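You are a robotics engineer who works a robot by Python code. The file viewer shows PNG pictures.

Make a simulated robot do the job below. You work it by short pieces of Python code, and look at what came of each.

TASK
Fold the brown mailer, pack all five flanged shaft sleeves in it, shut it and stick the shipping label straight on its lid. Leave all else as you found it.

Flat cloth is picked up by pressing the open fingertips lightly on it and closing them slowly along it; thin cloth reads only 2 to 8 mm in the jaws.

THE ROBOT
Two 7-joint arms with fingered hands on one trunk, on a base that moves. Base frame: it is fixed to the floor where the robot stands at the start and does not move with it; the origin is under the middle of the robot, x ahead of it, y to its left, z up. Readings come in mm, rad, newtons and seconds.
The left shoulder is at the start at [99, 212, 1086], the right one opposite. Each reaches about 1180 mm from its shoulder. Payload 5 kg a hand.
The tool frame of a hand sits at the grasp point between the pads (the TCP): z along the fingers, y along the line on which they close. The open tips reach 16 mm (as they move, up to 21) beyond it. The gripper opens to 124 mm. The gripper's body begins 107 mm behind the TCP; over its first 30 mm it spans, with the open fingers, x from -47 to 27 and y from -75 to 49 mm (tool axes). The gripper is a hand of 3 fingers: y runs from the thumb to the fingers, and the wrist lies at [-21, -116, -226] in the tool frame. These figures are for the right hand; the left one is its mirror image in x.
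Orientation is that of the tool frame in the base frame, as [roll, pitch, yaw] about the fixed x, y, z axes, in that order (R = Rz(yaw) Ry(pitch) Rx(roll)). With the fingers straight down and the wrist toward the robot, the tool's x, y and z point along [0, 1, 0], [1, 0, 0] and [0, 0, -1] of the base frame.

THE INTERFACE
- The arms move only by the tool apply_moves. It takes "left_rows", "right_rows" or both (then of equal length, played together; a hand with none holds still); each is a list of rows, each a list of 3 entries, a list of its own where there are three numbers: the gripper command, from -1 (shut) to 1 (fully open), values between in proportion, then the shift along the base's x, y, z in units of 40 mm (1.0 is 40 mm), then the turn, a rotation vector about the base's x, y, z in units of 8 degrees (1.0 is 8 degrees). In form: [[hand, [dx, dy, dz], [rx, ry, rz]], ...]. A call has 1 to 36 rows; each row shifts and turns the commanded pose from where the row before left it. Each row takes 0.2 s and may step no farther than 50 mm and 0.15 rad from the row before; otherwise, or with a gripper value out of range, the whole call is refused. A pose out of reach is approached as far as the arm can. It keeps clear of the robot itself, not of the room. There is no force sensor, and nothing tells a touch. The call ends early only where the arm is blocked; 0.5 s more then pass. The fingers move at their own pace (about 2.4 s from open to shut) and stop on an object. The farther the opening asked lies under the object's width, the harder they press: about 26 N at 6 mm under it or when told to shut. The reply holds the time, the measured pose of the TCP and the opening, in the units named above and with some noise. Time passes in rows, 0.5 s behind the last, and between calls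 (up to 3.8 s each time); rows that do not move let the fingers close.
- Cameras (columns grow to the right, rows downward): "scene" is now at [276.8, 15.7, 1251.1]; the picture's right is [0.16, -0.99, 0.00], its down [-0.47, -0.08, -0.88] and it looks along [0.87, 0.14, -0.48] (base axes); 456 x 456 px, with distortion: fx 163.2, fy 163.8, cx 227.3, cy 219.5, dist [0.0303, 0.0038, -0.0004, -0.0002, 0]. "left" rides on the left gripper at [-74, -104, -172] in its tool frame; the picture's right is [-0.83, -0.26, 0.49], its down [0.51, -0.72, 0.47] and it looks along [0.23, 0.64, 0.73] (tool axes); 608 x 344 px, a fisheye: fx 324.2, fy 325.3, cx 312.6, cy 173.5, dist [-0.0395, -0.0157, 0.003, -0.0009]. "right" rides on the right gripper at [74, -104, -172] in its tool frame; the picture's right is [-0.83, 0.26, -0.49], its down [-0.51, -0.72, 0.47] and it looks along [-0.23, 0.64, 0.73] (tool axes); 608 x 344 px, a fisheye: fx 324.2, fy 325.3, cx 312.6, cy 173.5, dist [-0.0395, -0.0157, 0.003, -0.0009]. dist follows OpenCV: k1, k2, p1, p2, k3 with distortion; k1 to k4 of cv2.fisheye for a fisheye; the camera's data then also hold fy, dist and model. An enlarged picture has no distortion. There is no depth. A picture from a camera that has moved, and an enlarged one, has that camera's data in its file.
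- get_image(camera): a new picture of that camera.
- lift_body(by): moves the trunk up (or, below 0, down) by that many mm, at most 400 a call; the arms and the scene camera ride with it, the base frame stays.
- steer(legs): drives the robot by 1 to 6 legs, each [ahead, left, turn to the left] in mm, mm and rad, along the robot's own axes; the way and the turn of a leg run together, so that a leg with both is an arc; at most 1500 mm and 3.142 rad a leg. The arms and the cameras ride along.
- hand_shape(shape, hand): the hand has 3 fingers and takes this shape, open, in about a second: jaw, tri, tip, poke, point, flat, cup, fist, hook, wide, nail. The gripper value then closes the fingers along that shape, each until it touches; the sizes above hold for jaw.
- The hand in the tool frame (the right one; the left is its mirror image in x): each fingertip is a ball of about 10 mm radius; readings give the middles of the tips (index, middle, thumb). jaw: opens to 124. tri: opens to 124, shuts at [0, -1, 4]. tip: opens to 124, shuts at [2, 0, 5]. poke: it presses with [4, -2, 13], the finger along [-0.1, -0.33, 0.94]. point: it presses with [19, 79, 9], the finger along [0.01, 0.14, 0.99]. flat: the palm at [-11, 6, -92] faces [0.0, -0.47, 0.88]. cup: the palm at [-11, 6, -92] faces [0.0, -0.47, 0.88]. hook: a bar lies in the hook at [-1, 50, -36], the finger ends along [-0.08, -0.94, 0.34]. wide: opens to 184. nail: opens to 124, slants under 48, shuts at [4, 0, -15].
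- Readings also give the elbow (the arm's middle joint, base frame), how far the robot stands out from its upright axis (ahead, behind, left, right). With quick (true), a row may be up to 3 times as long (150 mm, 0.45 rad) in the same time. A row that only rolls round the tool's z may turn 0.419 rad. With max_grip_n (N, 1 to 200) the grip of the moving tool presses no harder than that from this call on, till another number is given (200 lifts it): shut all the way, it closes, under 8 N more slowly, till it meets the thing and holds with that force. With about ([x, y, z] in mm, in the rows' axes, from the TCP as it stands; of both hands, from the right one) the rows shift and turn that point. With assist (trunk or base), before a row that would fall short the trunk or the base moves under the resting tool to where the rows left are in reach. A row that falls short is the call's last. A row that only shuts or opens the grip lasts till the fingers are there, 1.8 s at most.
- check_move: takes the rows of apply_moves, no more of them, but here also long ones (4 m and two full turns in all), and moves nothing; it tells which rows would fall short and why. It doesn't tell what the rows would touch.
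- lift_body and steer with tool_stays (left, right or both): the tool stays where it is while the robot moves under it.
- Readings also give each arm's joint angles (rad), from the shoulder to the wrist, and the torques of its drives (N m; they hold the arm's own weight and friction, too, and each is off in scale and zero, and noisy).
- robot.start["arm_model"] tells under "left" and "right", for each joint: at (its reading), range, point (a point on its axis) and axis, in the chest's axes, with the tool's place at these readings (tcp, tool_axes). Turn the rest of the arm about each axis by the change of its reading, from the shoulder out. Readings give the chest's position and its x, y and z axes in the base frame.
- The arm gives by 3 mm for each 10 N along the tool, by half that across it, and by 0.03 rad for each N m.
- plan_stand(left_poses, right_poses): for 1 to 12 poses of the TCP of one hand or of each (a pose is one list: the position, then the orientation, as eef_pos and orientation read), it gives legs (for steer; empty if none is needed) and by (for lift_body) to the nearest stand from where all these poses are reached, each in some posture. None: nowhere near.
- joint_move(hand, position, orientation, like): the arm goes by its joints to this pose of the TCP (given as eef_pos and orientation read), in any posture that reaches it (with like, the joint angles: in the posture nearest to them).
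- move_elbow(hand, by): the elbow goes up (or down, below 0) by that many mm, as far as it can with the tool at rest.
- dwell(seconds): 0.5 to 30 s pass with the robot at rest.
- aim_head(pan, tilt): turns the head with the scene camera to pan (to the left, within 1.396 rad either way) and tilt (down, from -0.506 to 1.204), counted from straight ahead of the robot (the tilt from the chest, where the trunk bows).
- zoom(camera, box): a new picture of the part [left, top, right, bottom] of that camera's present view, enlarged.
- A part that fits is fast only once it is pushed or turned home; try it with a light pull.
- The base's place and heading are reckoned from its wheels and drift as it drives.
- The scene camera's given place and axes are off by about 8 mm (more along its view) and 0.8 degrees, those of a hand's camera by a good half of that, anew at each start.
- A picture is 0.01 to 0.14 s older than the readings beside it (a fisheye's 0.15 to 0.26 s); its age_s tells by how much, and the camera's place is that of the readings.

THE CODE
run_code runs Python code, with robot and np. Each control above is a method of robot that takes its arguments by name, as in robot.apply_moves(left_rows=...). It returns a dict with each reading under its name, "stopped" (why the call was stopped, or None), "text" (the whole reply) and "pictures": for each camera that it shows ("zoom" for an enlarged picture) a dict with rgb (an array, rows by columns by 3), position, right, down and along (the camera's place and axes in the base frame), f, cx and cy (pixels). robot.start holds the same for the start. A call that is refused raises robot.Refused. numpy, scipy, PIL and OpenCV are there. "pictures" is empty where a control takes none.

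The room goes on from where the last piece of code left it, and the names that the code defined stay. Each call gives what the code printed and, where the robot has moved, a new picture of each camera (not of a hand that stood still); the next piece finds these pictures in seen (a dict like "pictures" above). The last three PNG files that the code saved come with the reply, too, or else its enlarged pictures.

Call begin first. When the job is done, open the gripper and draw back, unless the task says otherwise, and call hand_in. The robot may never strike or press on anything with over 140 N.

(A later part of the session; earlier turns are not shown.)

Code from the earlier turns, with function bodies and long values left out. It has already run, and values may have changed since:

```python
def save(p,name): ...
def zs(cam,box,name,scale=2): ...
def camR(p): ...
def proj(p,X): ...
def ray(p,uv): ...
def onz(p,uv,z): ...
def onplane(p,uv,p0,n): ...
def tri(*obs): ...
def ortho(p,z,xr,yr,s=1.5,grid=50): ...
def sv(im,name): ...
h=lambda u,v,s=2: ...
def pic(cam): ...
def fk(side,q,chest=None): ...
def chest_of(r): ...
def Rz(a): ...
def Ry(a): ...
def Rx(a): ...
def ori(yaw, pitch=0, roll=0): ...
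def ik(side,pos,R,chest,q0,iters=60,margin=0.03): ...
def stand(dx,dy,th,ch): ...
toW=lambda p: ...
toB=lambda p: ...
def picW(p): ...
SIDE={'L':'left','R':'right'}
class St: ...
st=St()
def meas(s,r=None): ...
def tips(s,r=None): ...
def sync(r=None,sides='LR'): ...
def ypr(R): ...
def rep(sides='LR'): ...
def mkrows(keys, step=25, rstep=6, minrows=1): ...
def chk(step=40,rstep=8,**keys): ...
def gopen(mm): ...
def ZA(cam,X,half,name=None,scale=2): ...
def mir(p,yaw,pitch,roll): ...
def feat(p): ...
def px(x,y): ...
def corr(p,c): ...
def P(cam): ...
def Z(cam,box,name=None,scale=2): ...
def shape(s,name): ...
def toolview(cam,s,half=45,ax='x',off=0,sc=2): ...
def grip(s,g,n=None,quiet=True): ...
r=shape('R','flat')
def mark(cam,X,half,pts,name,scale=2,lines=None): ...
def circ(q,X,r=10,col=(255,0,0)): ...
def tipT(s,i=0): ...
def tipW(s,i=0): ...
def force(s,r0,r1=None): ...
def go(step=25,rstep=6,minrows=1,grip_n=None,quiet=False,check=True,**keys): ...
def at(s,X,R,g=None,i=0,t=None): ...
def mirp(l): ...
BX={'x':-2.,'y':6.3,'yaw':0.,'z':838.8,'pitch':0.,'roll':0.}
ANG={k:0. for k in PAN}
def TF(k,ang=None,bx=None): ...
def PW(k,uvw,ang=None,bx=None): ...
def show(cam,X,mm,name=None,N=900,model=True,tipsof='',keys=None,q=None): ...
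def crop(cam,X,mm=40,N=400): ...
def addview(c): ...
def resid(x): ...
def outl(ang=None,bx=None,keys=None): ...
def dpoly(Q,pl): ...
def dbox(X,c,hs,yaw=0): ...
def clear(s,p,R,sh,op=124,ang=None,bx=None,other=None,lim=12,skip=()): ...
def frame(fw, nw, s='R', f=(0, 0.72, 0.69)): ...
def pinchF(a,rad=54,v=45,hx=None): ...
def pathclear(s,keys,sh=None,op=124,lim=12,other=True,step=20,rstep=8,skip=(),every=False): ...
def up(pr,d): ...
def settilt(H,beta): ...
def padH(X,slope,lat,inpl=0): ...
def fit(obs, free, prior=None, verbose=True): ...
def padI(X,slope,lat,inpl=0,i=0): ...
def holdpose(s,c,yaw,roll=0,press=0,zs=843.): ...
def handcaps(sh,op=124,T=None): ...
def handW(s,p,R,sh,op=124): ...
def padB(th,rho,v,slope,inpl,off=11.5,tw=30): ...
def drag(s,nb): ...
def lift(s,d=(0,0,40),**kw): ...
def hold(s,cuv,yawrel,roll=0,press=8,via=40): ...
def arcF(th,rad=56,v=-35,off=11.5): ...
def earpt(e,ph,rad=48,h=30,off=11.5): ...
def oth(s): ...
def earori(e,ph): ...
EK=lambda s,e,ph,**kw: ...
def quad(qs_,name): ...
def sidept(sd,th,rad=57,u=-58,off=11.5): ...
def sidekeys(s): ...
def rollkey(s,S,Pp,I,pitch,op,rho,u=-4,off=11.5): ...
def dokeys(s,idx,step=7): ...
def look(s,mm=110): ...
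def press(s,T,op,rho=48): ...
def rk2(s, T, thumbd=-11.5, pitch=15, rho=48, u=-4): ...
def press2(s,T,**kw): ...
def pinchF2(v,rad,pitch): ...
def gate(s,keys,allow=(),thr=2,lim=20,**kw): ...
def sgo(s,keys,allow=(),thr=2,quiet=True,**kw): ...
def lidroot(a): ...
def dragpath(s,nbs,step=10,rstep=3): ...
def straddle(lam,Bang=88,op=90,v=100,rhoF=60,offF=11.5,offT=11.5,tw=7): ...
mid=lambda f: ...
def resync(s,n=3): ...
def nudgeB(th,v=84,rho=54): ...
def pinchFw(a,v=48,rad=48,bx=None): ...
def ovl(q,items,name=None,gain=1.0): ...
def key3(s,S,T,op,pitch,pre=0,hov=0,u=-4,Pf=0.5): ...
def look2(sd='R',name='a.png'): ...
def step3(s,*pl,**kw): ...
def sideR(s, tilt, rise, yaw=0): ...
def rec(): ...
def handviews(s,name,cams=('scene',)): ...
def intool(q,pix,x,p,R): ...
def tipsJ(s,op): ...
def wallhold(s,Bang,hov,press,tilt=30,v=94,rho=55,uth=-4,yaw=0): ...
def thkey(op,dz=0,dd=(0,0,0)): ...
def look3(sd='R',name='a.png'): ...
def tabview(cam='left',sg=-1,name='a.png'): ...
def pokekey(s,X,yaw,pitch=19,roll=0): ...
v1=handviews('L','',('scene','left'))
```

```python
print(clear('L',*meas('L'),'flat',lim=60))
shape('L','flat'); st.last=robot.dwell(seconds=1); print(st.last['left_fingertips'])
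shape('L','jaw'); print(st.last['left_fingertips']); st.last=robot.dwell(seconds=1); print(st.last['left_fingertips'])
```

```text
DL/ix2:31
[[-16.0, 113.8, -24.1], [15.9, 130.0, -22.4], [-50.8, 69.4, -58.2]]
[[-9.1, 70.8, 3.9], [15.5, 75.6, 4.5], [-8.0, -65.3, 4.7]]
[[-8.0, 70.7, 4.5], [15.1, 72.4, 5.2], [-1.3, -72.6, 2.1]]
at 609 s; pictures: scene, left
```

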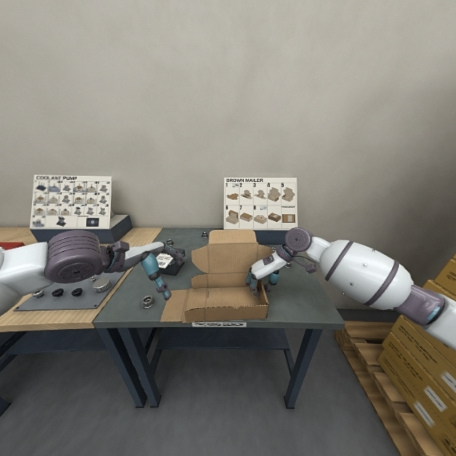

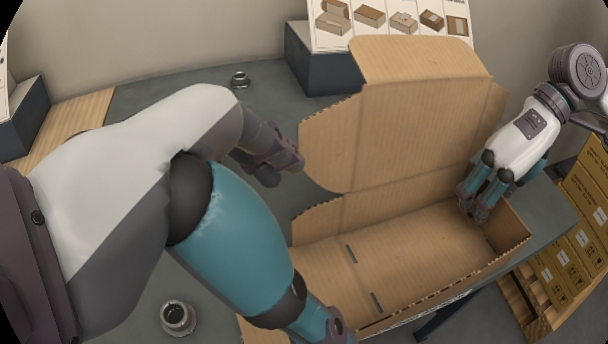

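```python
sgo('L',[(np.array([-70,20,1030.]),ori(-20,15,0))])
r=shape('L','poke'); st.last=robot.dwell(seconds=1); print(st.last['left_fingertips'])
v1=handviews('L','',('scene','left','right')); sv(np.hstack([q['rgb'] for q in v1]),'a.png'); pL,RL=meas('L')
Xs=PW('base',[-53,-100.5,86])
for a in [(15,25,-8),(0,27,-5),(-15,28,-5)]:
    k=pokekey('L',Xs,*a); print(a,(k[1]@[0.1,-.33,.94]).round(2),clear('L',*k,'poke',other=oth('R'),lim=40)); chk(L=[up(k,[-20,30,50]),up(k,[0,0,10]),up(k,[0,0,-20])])
```

```text
L 16 close: 
[[-4.5, 1.5, 4.2], [13.3, -3.3, -56.9], [-7.2, -4.4, -49.5]]
(15, 25, -8) [ 0.1 -0.  -1. ] IR/ix2:-2 PR/ix2:-2 SR/ix2:2 eFR/ix2:4 F/ix2:11 other:palm/mi0:21
every row is in reach
left fingertips at the last pose, as now bent (base frame): [[750.0, -157.0, 910.0], [711.0, -151.0, 960.0], [724.0, -168.0, 956.0]]
(0, 27, -5) [ 0.1  0.  -1. ] IR/ix2:-2 PR/ix2:-2 SR/ix2:2 eFR/ix2:4 F/ix2:11 other:palm/mi0:14
every row is in reach
left fingertips at the last pose, as now bent (base frame): [[750.0, -157.0, 910.0], [712.0, -144.0, 960.0], [721.0, -165.0, 955.0]]
(-15, 28, -5) [ 0.1 -0.  -1. ] IR/ix2:-2 PR/ix2:-2 SR/ix2:2 eFR/ix2:4 other:palm/mi0:9 F/ix2:11
every row is in reach
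left fingertips at the last pose, as now bent (base frame): [[749.0, -158.0, 910.0], [716.0, -136.0, 959.0], [719.0, -157.0, 955.0]]
at 616 s; pictures: scene, left
```

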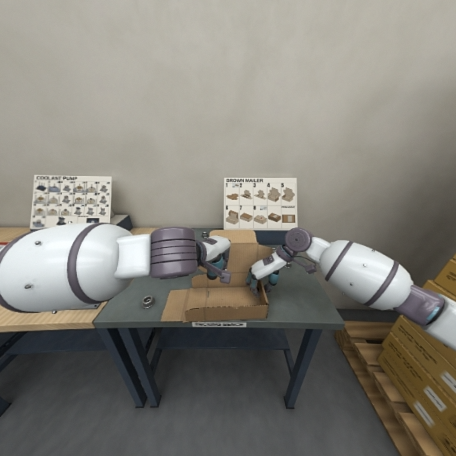

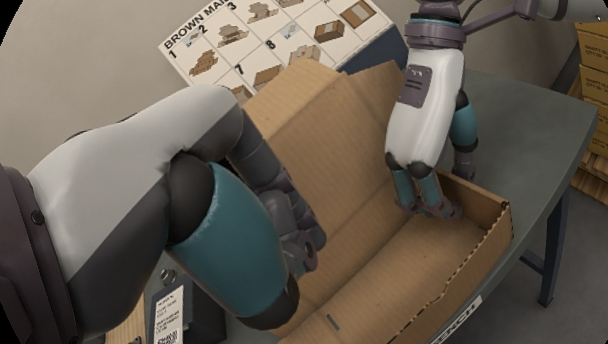

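```python
grip('R',-1,n=16,quiet=False)
RP=ori(8,26,-7); kh=at('L',PW('base',[-52,-101,97]),RP)
sgo('L',[up(kh,[-25,30,40]),kh],step=15)
qs=[show('left',PW('base',[-55,-103,75]),30,N=700,tipsof='L'),show('right',PW('base',[-55,-103,75]),30,N=700,tipsof='L'),show('scene',PW('base',[-55,-103,75]),40,N=700,tipsof='L'),show('right',PW('base',[-30,-103,50]),90,N=700,tipsof='LR')]
for q in qs: q['ov']=np.clip(q['ov']*1.25,0,255).astype('uint8')
quad(qs,'a.png'); rep()
```

```text
9.7 [[9.3, 14.4, 4.0], [-14.6, 16.6, 2.6], [0.2, -9.6, 2.8]] None
L 20 close: IR/ix2:9@19 PR/ix2:9@19 SR/ix2:13@19 eFR/ix2:16@19 F/ix2:19@19 other:palm/mi0:20@19
L poke p [ -85.5 -126.4  943.3] ypr [ 8.1 26.2 -7. ] err [ 2.  -1.3  1.9] rerr [-0.  -0.2  0.1] open 0.1 elb [-202.2  318.2 1077.5]
   q [1.74, 0.28, -1.62, 2.14, 0.14, -1.92, 1.82] tau [38.13, -1.64, 14.6, 6.76, -1.8, 0.24, 0.38]
R jaw p [ -14.2 -131.9  871.7] ypr [91.  -0.4  0.1] err [ 1.5  0.1 -2.5] rerr [-0.4  0.1  0. ] open 9.6 elb [-331.6 -522.4 1051.5]
   q [1.48, 0.8, -1.03, 1.68, 1.67, -1.28, -0.87] tau [35.51, 9.63, 16.62, 6.16, 0.75, 0.86, -0.01]
at 619 s; pictures: scene, left, a.png
```

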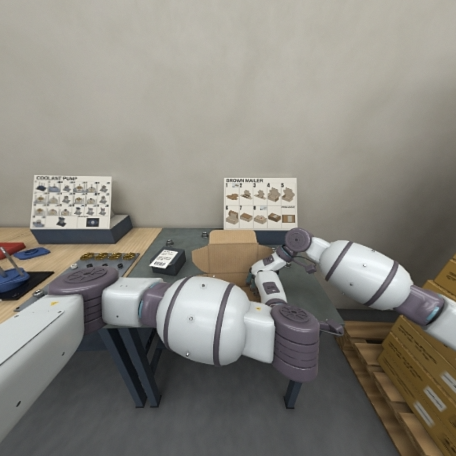

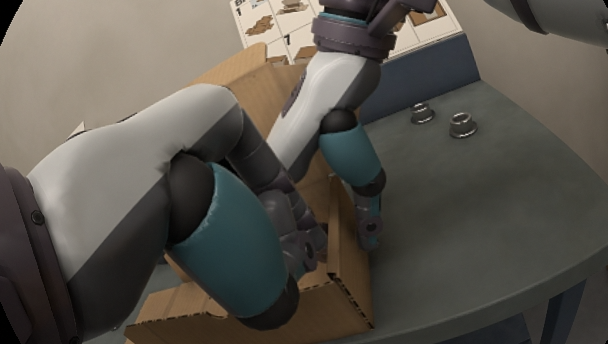

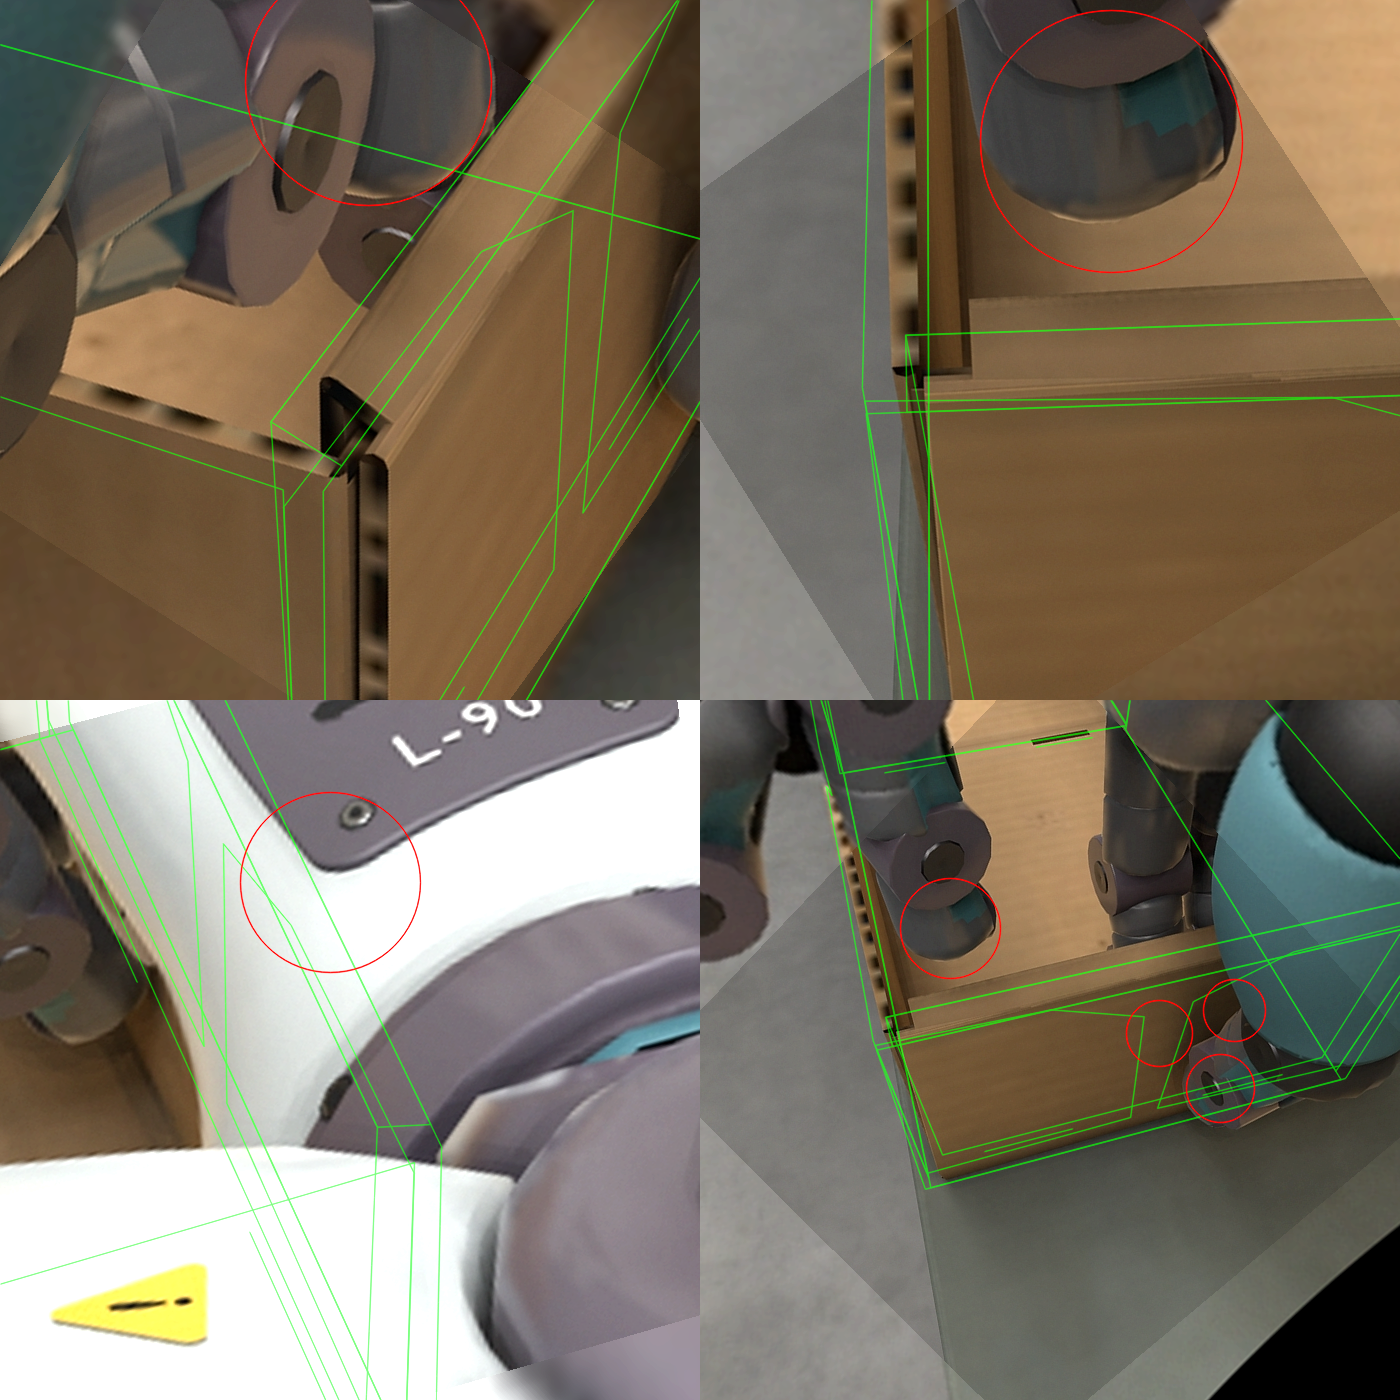

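```python
def tri2(*qp):
    A=np.zeros((3,3));b=np.zeros(3); Ls=[]
    for q,pix in qp:
        d=q['along']+(pix[0]-q['cx'])/q['f']*q['right']+(pix[1]-q['cy'])/q['f']*q['down']; d/=np.linalg.norm(d); M=np.eye(3)-np.outer(d,d); A+=M;b+=M@q['position']; Ls.append((M,q['position']))
    X=np.linalg.solve(A,b); return X,[round(float(np.linalg.norm(M@(X-o))),1) for M,o in Ls]
Rb,tb=TF('base')
for nm,a,b in [('spine',(326,387),(268,308)),('side',(372,462),(225,390)),('tip',(372,85),(398,105))]:
    X,e=tri2((qs[0],a),(qs[1],b)); print(nm,((X-tb)@Rb).round(1),e)
print(((tipW('L')-tb)@Rb).round(1),((tips('L')[0]-tb)@Rb).round(1),((tips('R')-tb)@Rb).round(1))
```

```text
spine [ -62.2 -103.1   78.4] [1.8, 1.8]
side [ -66.  -109.1   75.2] [1.7, 1.7]
tip [ -51.6 -102.5  101.5] [1.4, 1.4]
[ -50.3 -102.4   99.5] [ -50.3 -102.4   99.5] [[   8.2  -90.3   26. ]
 [  33.5  -88.7   26.4]
 [  17.3 -114.3   27.3]]
at 619 s; pictures: none, as the robot has not moved
```

```python
BX['x']+=4; BX['y']-=1; Rb,tb=TF('base')
p0=st.cmd['L'][0]+[3,1,0]; go(L=[(p0+[0,0,-6],RP)],step=4,quiet=True); rb=st.last
def pr(dz,s='L'):
    go(**{s:[(p0+[0,0,dz],RP)]},step=3,quiet=True); f=force(s,rb); o='R' if s=='L' else 'L'
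    print(dz,'F',f.round(1),'Fo',force(o,rb).round(1),'tip',((tipW(s)-tb)@Rb).round(1),st.last[SIDE[s]+'_fingertips'][0],'err',(meas(s)[0]-st.cmd[s][0]).round(1)); return np.linalg.norm(f)
for dz in (-12,-16,-20,-24,-28):
    if pr(dz)>32: break
def spv():
    qs=[show('left',PW('base',[-62,-103,75]),22,N=700,model=False),show('right',PW('base',[-55,-103,75]),30,N=700,model=False)]
    for q in qs: q['ov']=np.clip(q['ov']*1.4,0,255).astype('uint8')
    quad(qs,'a.png'); return qs
qs=spv()
```

```text
-12 F [ 0.6 -0.  -0.1] Fo [-0.2  0.3 -0.8] tip [-50.2 -97.9  87.4] [-4.5, 1.3, 3.7] err [3.  1.2 1.8]
-16 F [ 1.2 -0.3 -4.6] Fo [-0.6  1.  -0.8] tip [-52.5 -98.   83.5] [-3.4, 0.7, 4.5] err [1.  0.1 3. ]
-20 F [ -1.2   0.5 -10.6] Fo [-1.8  1.4 -1.3] tip [-52.1 -98.8  84.1] [-3.7, 2.0, 4.3] err [ 0.3 -0.6  6.8]
-24 F [  1.5  -1.  -17.5] Fo [-2.2  1.2  0.6] tip [-52.4 -98.9  83.6] [-3.7, 2.0, 4.3] err [-0.  -0.7 10.3]
-28 F [  1.2  -1.7 -22.8] Fo [-4.   1.7  1.9] tip [-52.3 -98.4  82.1] [-3.7, 2.0, 4.3] err [ 0.1 -0.2 12.8]
at 624 s; pictures: scene, left, a.png
```

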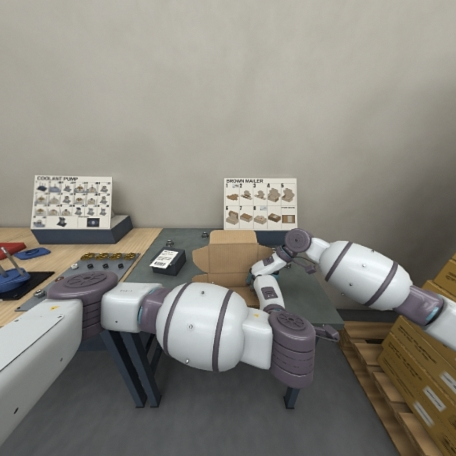

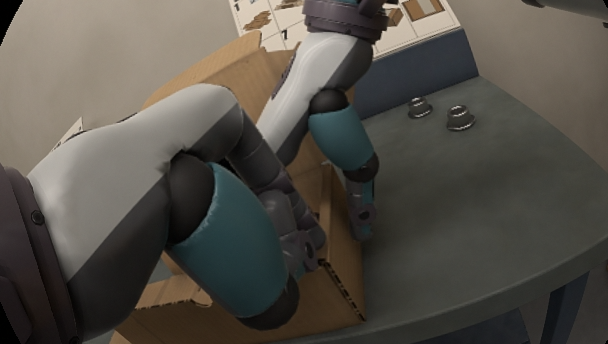

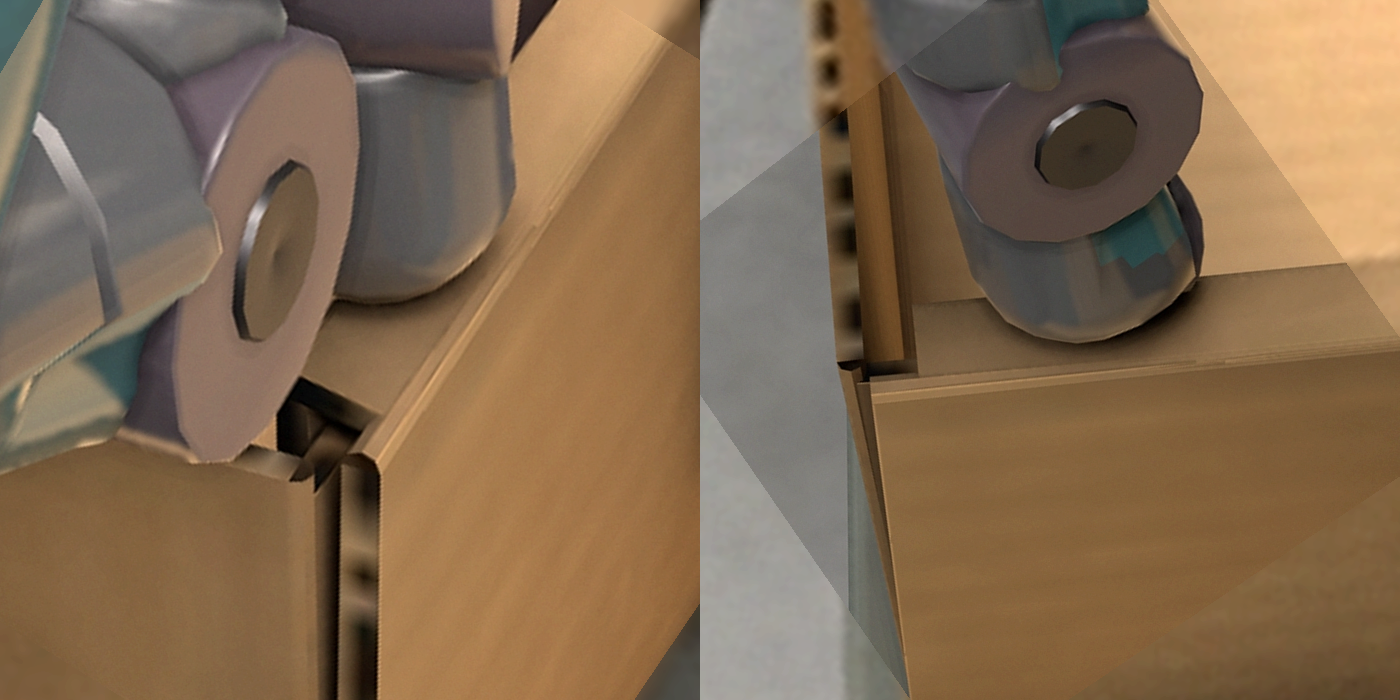

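```python
p0=p0+[0,-1.5,0]
for dz in (-32,-36,-40):
    if pr(dz)>42: break
qs=spv()
```

```text
-32 F [ -1.2  -1.6 -26.6] Fo [-3.4  2.8  2.3] tip [-53.8 -98.1  81.8] [-3.7, 2.0, 4.3] err [-1.4  1.6 16.5]
-36 F [  0.6  -2.3 -35.2] Fo [-3.8  3.7  2.3] tip [-53.1 -99.5  81.5] [-3.7, 2.0, 4.3] err [-0.7  0.2 20.1]
-40 F [  0.1  -2.3 -41. ] Fo [-4.8  3.4  3.2] tip [ -51.8 -101.    80.8] [-3.7, 2.0, 4.3] err [ 0.6 -1.3 23.4]
at 626 s; pictures: scene, a.png
```

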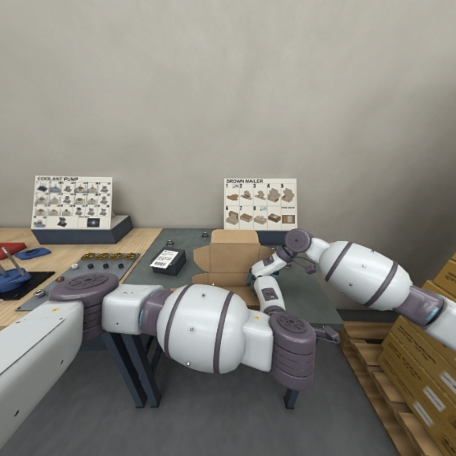

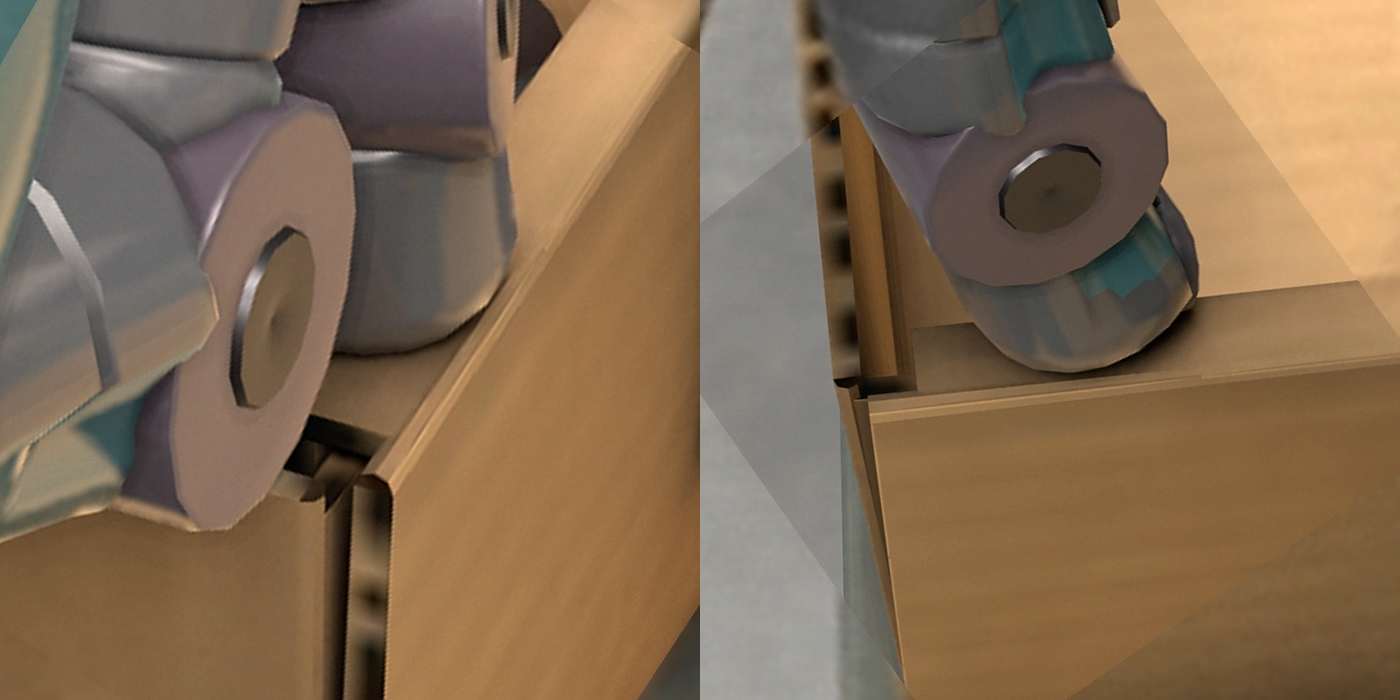

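```python
pr(-44); st.last=robot.dwell(seconds=1)
qa=show('left',PW('base',[-62,-103,75]),22,N=700,model=False)
go(L=[(p0+[0,0,-6],RP)],step=6,quiet=True)
qb=show('left',PW('base',[-62,-103,75]),22,N=700,model=False)
sgo('L',[(p0+[-20,30,40],RP),(np.array([-70,90,1000.]),ori(-30,5,-20))],allow=('IR','PR','SR','eFR'))
qc=show('left',PW('base',[-36,-101,5]),30,N=700,model=False); qd=show('scene',PW('base',[-66,-103,68]),22,N=700,model=False)
for q in (qa,qb,qc,qd): q['ov']=np.clip(q['ov']*1.5,0,255).astype('uint8')
quad([qa,qb,qc,qd],'a.png')
```

```text
-44 F [ -1.5  -1.8 -48.1] Fo [-4.6  2.5  4.1] tip [ -52.1 -100.7   80.4] [-3.7, 2.0, 4.3] err [ 0.3 -1.  27. ]
L 25 close: IR/ix2:13@0 PR/ix2:13@0 SR/ix2:17@0 F/ix2:19@0 eFR/ix2:19@0
at 633 s; pictures: scene, left, a.png
```

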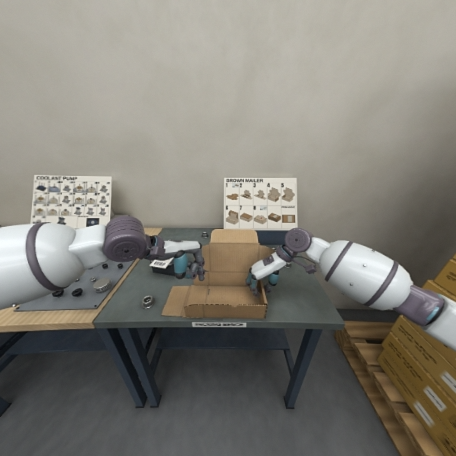

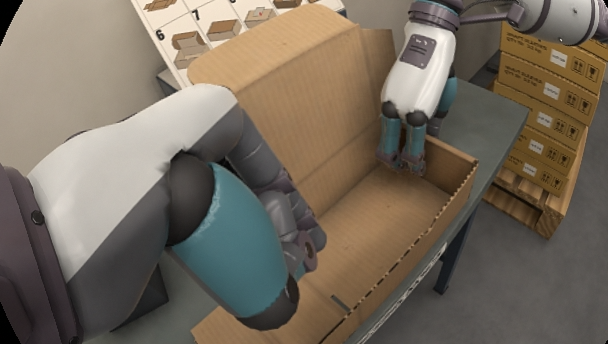

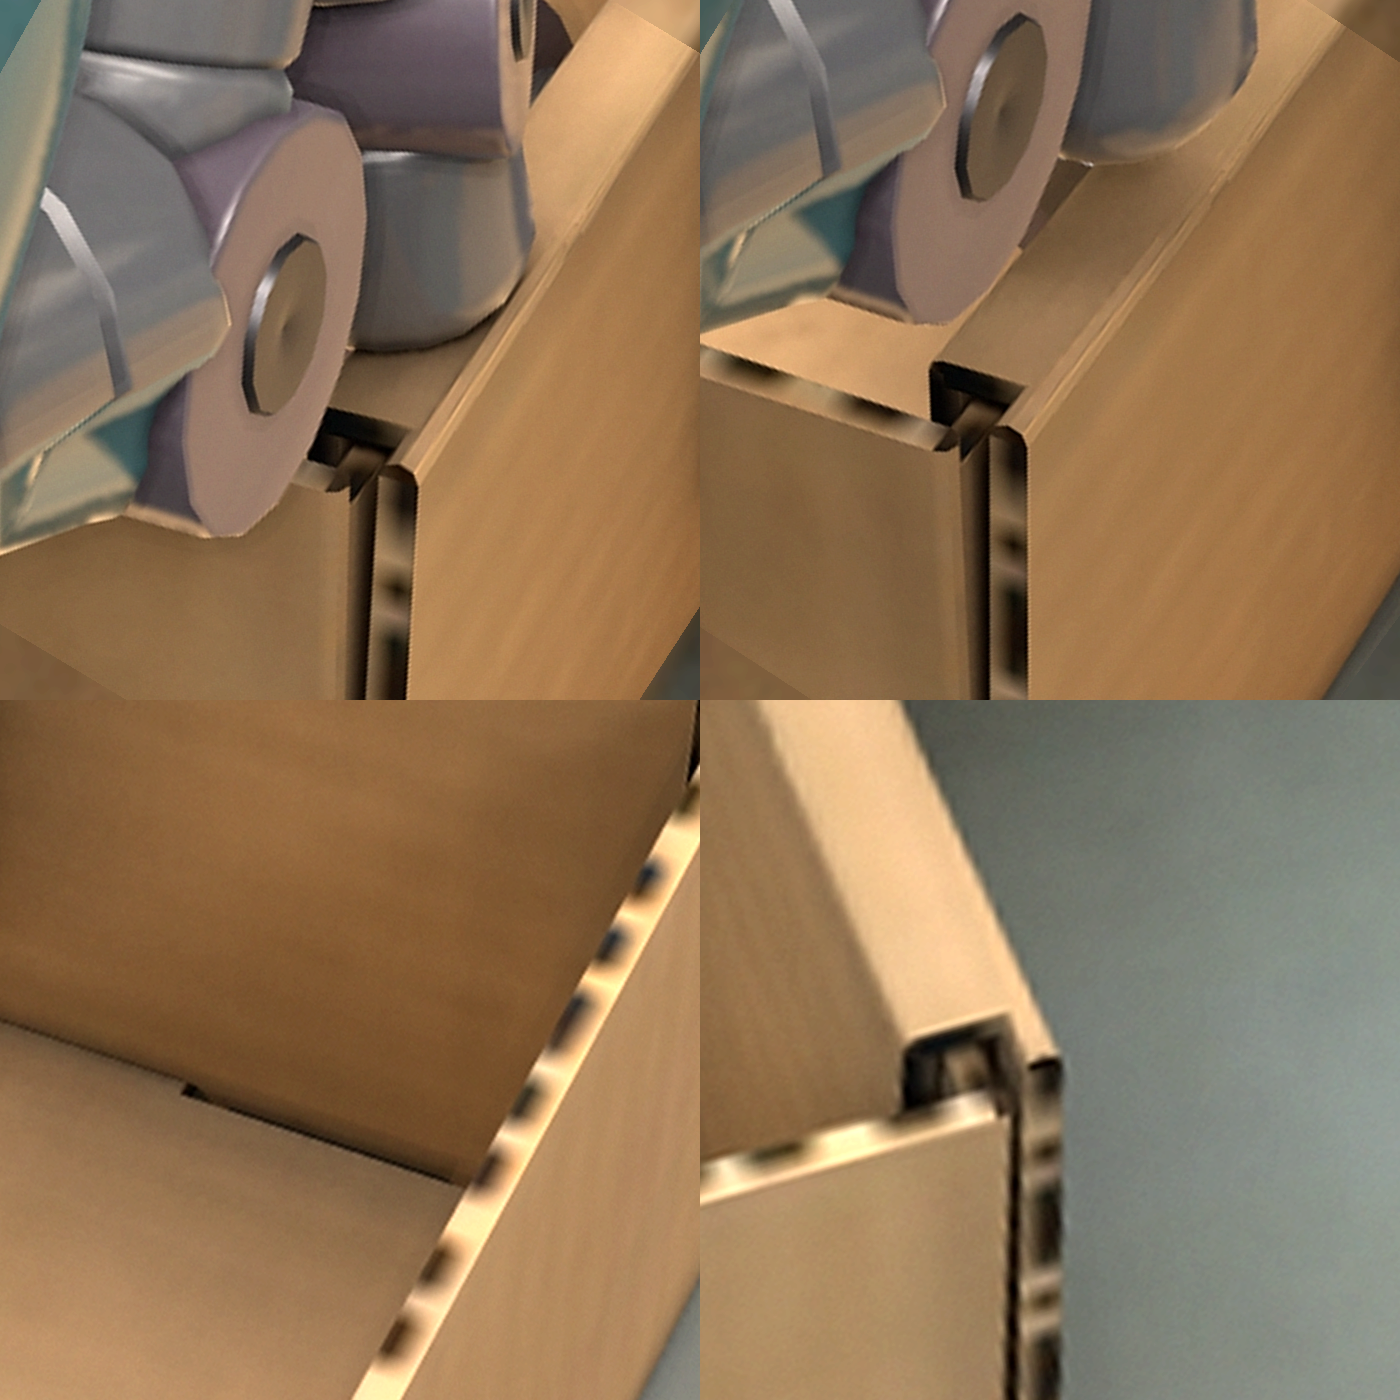

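```python
grip('R',gopen(40),quiet=False); st.last=robot.dwell(seconds=2)
ANG.update(SR=90,PR=90,IR=90,eFR=90,eBR=90,B=87,F=88.5)
lift('R',(0,0,85))
c=PW('base',[0,0,40])
qs=[show('left',PW('base',[0,-101,20]),80,N=700,model=False),show('scene',c,150,N=700),show('left',c,170,N=700),show('right',c,150,N=700)]
quad(qs,'a.png')
```

```text
41.8 [[8.9, 30.3, 5.0], [-16.9, 30.5, 4.0], [-0.2, -29.9, 3.1]] None
at 638 s; pictures: scene, right, a.png
```

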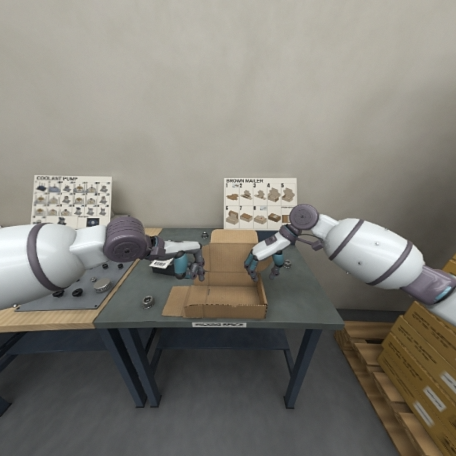

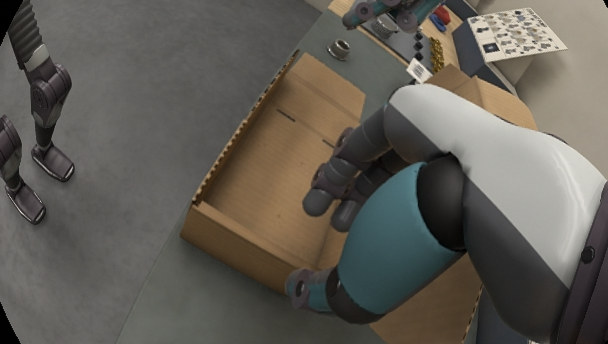

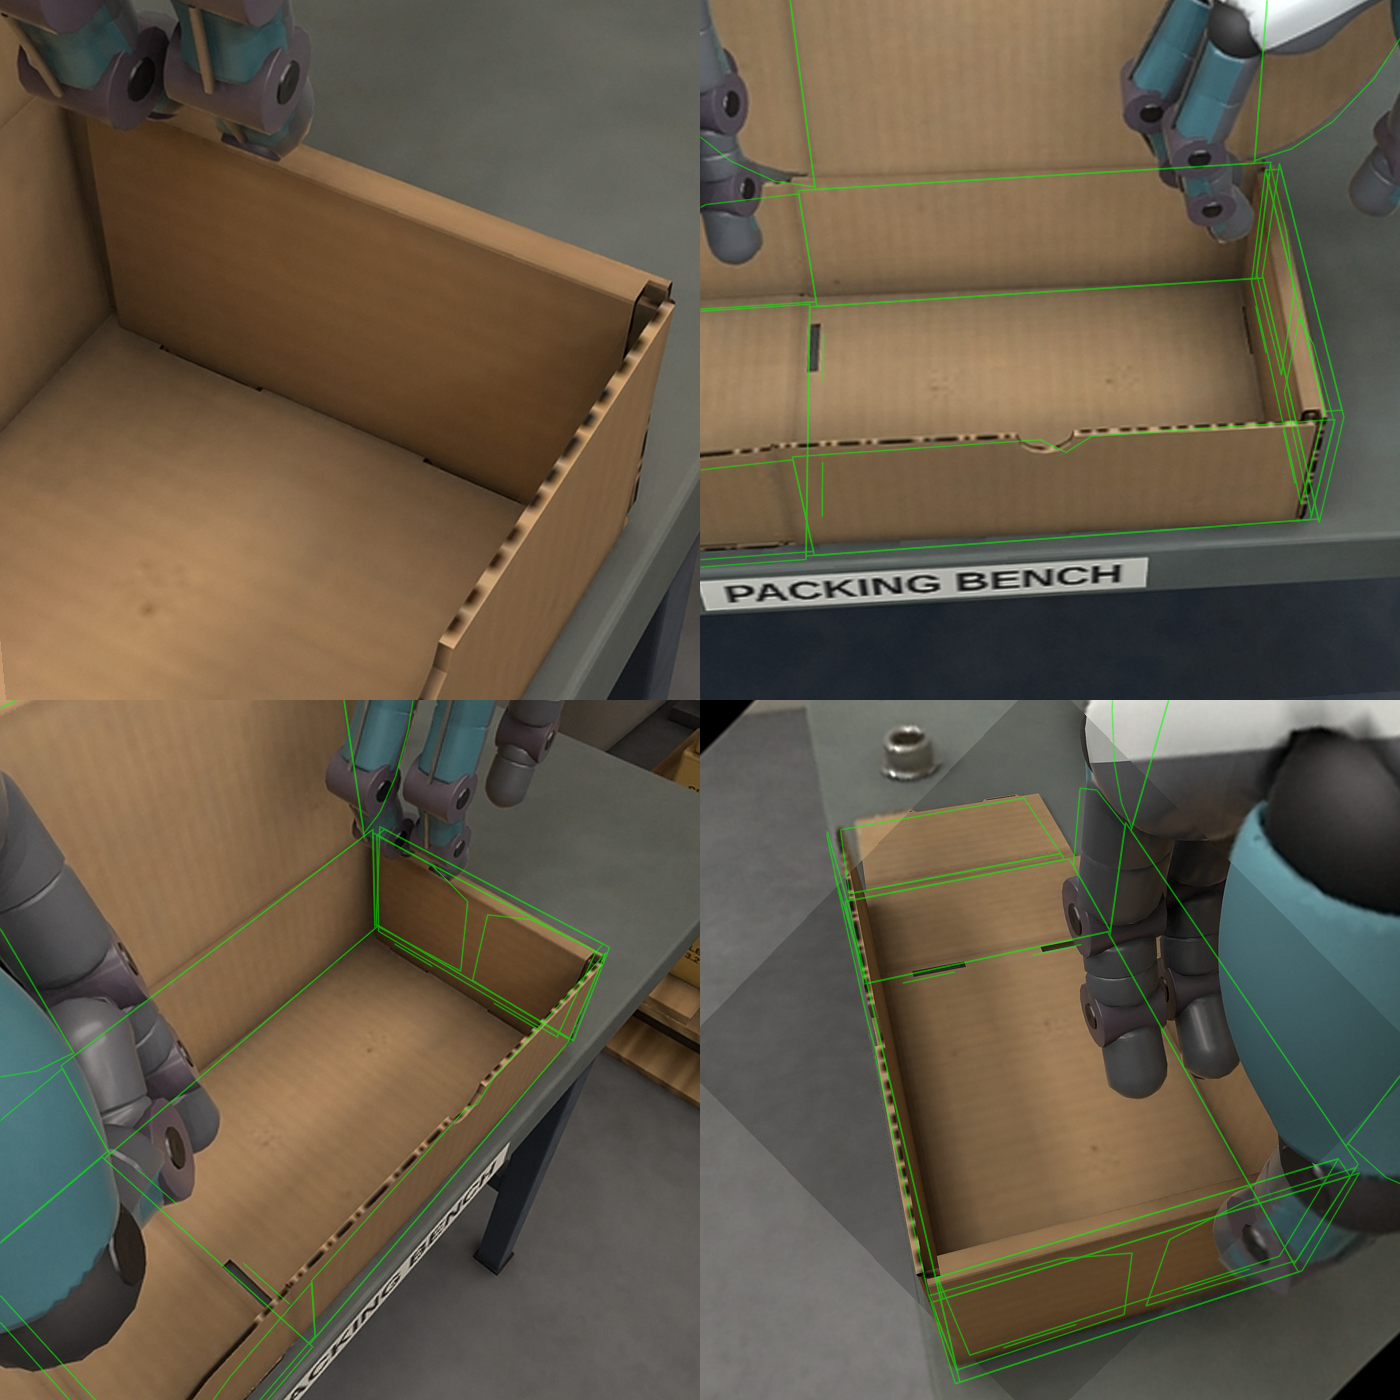

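```python
obs=[(qs[1],'F',(-142.04,-104.69),(615,423)),(qs[1],'F',(-142.04,104.69),(75,446)),(qs[1],'base',(50.8,101.4,1.5),(116,324)),(qs[1],'base',(22.2,101.4,1.5),(113,371)),(qs[1],'SR',(-70.78,-108.13),(603,518)),
(qs[0],'F',(-142.04,-104.69),(671,305)),(qs[0],'PR',(-67.34,-188.74),(640,290)),(qs[0],'base',(50.8,-101.4,1.5),(163,347)),(qs[0],'base',(22.2,-101.4,1.5),(261,388)),(qs[0],'base',(-22.2,-101.4,1.5),(427,461)),
(qs[3],'base',(-50.8,101.4,1.5),(213,273)),(qs[3],'base',(-22.2,101.4,1.5),(264,264)),(qs[3],'base',(22.2,101.4,1.5),(341,249)),(qs[3],'PR',(-67.34,-188.74),(237,558))]
fit(obs,['x','y','yaw','F'])
qs=[show('scene',PW('base',[0,120,60]),150,N=700),show('scene',PW('base',[70,0,130]),190,N=700),show('left',PW('base',[0,100,60]),170,N=700),show('right',PW('base',[0,100,60]),170,N=700)]
quad(qs,'a.png')
```

```text
{'x': -26.4, 'y': -23.7, 'yaw': -0.7, 'F': 87.3} res [1.  0.6 0.4 0.4 2.2 1.2 1.5 2.1 1.5 2.2 1.  1.3 1.2 1.4]
at 638 s; pictures: a.png
```

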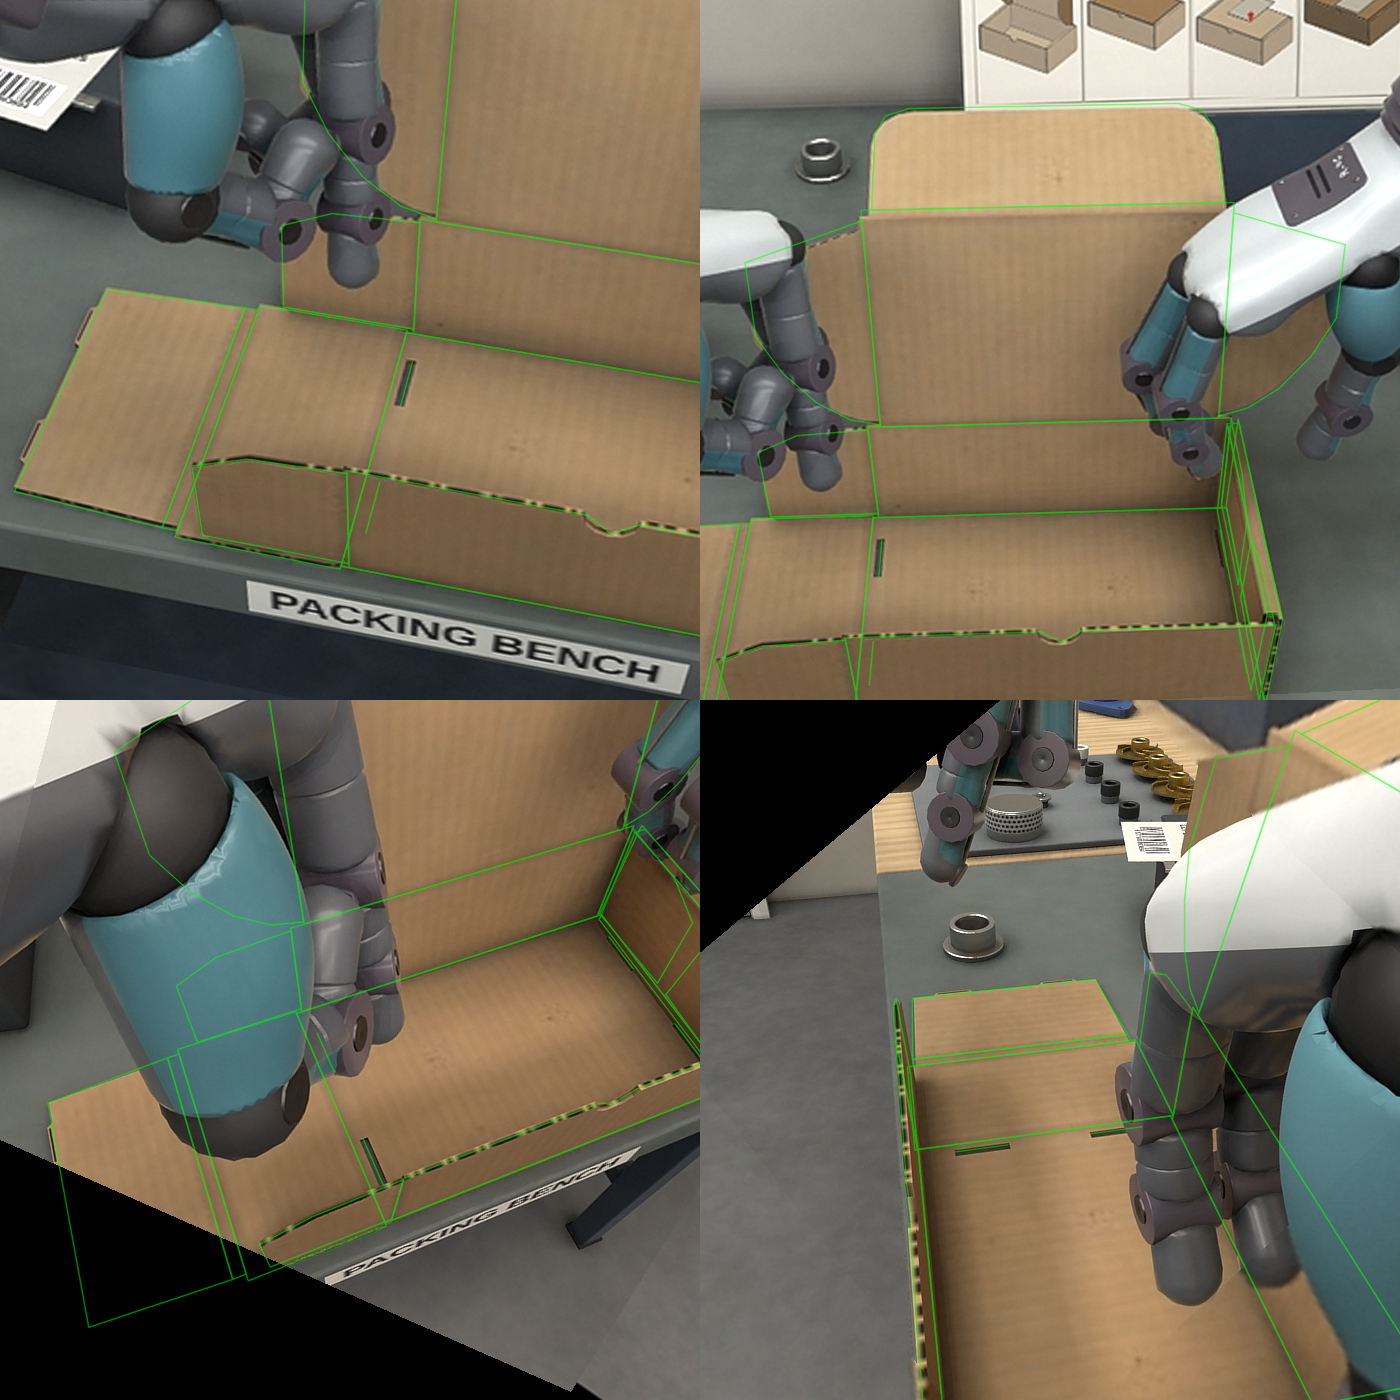

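```python
ANG.update(B=86.5,lid=-9.5)
sgo('L',[(np.array([-110,190,1010.]),ori(-55,5,0))])
shape('L','point'); st.last=robot.dwell(seconds=.5); print(st.last['left_fingertips'])
Rb,tb=TF('base')
kR=(tb+Rb@[-4,-104.7,40],ori(90+BX['yaw'],0))
sgo('R',[up(kR,[0,0,70]),kR],step=15)
grip('R',-1,n=25,quiet=False); lift('R',(0,0,-2))
nb=dict(x=-39,y=-42,yaw=8)
dragpath('R',[nb],step=6,rstep=2)
qs=[show('scene',PW('base',[0,120,30]),150,N=700),show('scene',PW('base',[0,-60,30]),110,N=700)]
quad(qs,'a.png')
```

```text
L 11 close: 
[[-19.0, 77.8, 0.8], [13.7, -8.4, -68.7], [-22.7, 38.3, -33.0]]
R 9 close: SR/th2:14@5 IR/ix2:15@4 PR/th2:15@4 eFR/th2:18@6 eBR/mi2:19@5
7.0 [[8.8, 11.1, 3.8], [-16.0, 12.5, 3.6], [-0.2, -13.1, 2.8]] None
R jaw p [ -29.1 -145.4  880.2] ypr [98.   0.1 -0.3] err [-0.7  0.9  0.5] rerr [ 0.1 -0.3  0. ] open 6.9 elb [-340.6 -530.3 1051.1]
   q [1.47, 0.81, -1.01, 1.69, 1.73, -1.34, -0.99] tau [35.24, 10.75, 15.73, 6.01, 0.21, 0.47, -0.13]
at 648 s; pictures: scene, right, left, a.png
```

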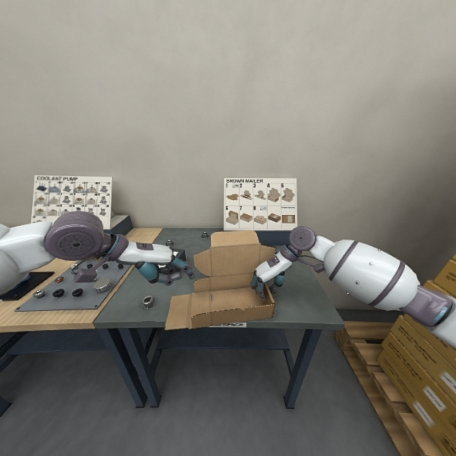

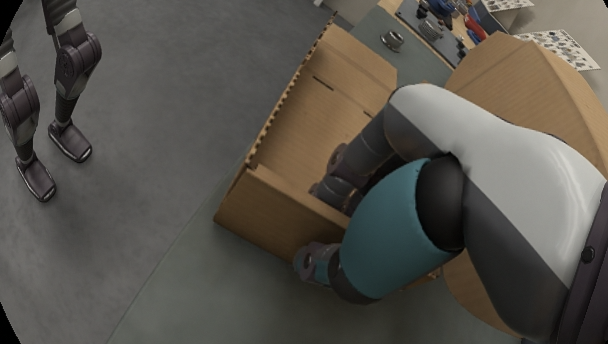

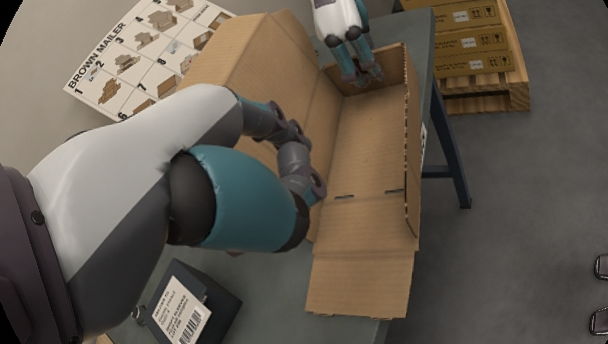

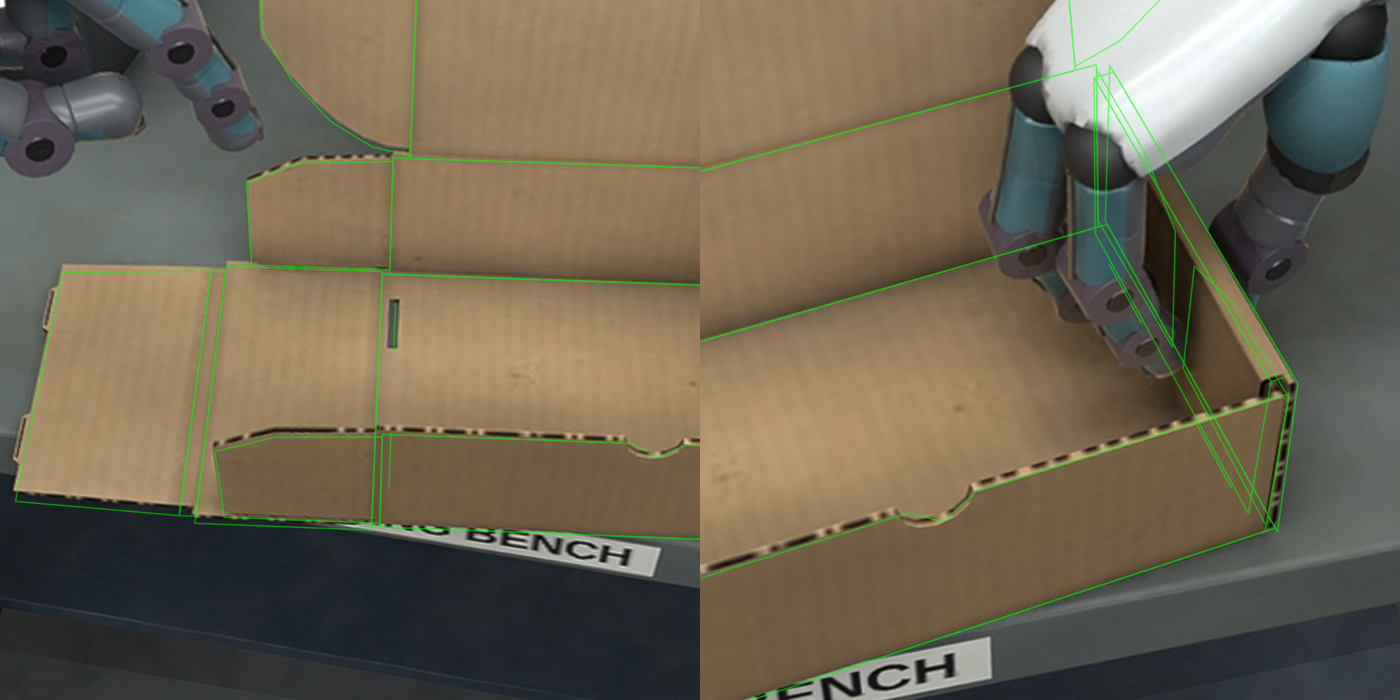

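```python
BX.update(yaw=7.4,x=-38.3)
grip('R',gopen(36)); lift('R',(0,0,62)); grip('R',gopen(90),quiet=False); st.last=robot.dwell(seconds=.5)
c=PW('base',[-5,-22]); hp=holdpose('R',c,90+BX['yaw'],0,0)
sgo('R',[up(hp,[0,0,95]),up(hp,[0,0,5])],step=15); rbR=st.last
go(R=[up(hp,[0,0,-10])],step=4,quiet=True); print(force('R',rbR),tips('R')[:,2])
for e in ('eFL','eBL'):
    for ph in (-12,0,30,60,90,110,130):
        k=EK('L',e,ph); print(e,ph,k[0].round(0),clear('L',k[0],k[1],'point',ang=dict(ANG,**{e:max(ph,0)}),other=oth('R'),lim=16))
```

```text
85.9 [[8.0, 53.9, 4.7], [-14.1, 55.0, 4.0], [-0.4, -56.7, 3.5]] None
R 18 close: base/mi2:5@17 table/mi2:8@17 IR/th0:10@17 PR/th0:10@17 eFR/th1:14@15 eBR/th1:16@15 SR/th0:17@17
[ -1.   -0.8 -21.5] [853.8 855.4 854. ]
eFL -12 [-176.  168.  858.] eFL/ix2:10
eFL 0 [-164.  174.  858.] eFL/ix2:0
eFL 30 [-133.  178.  860.] eFL/ix2:-0
eFL 60 [-104.  169.  861.] eFL/ix2:0
eFL 90 [-83. 149. 861.] eFL/ix2:0
eFL 110 [-75. 133. 861.] eFL/ix2:0
eFL 130 [-74. 116. 861.] eFL/ix2:0
eBL -12 [ 64. 188. 844.] label/th0:-3 eBL/ix2:10 disp/mi2:15
eBL 0 [ 54. 190. 845.] label/th0:-1 eBL/ix2:0
eBL 30 [ 19. 189. 847.] eBL/ix2:-0
eBL 60 [-10. 175. 848.] eBL/ix2:-0
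eBL 90 [-28. 152. 849.] eBL/ix2:-0
eBL 110 [-34. 135. 849.] eBL/ix2:0
eBL 130 [-33. 118. 848.] eBL/ix2:-0 other:mi1/ix2:15
at 660 s; pictures: scene, right
```

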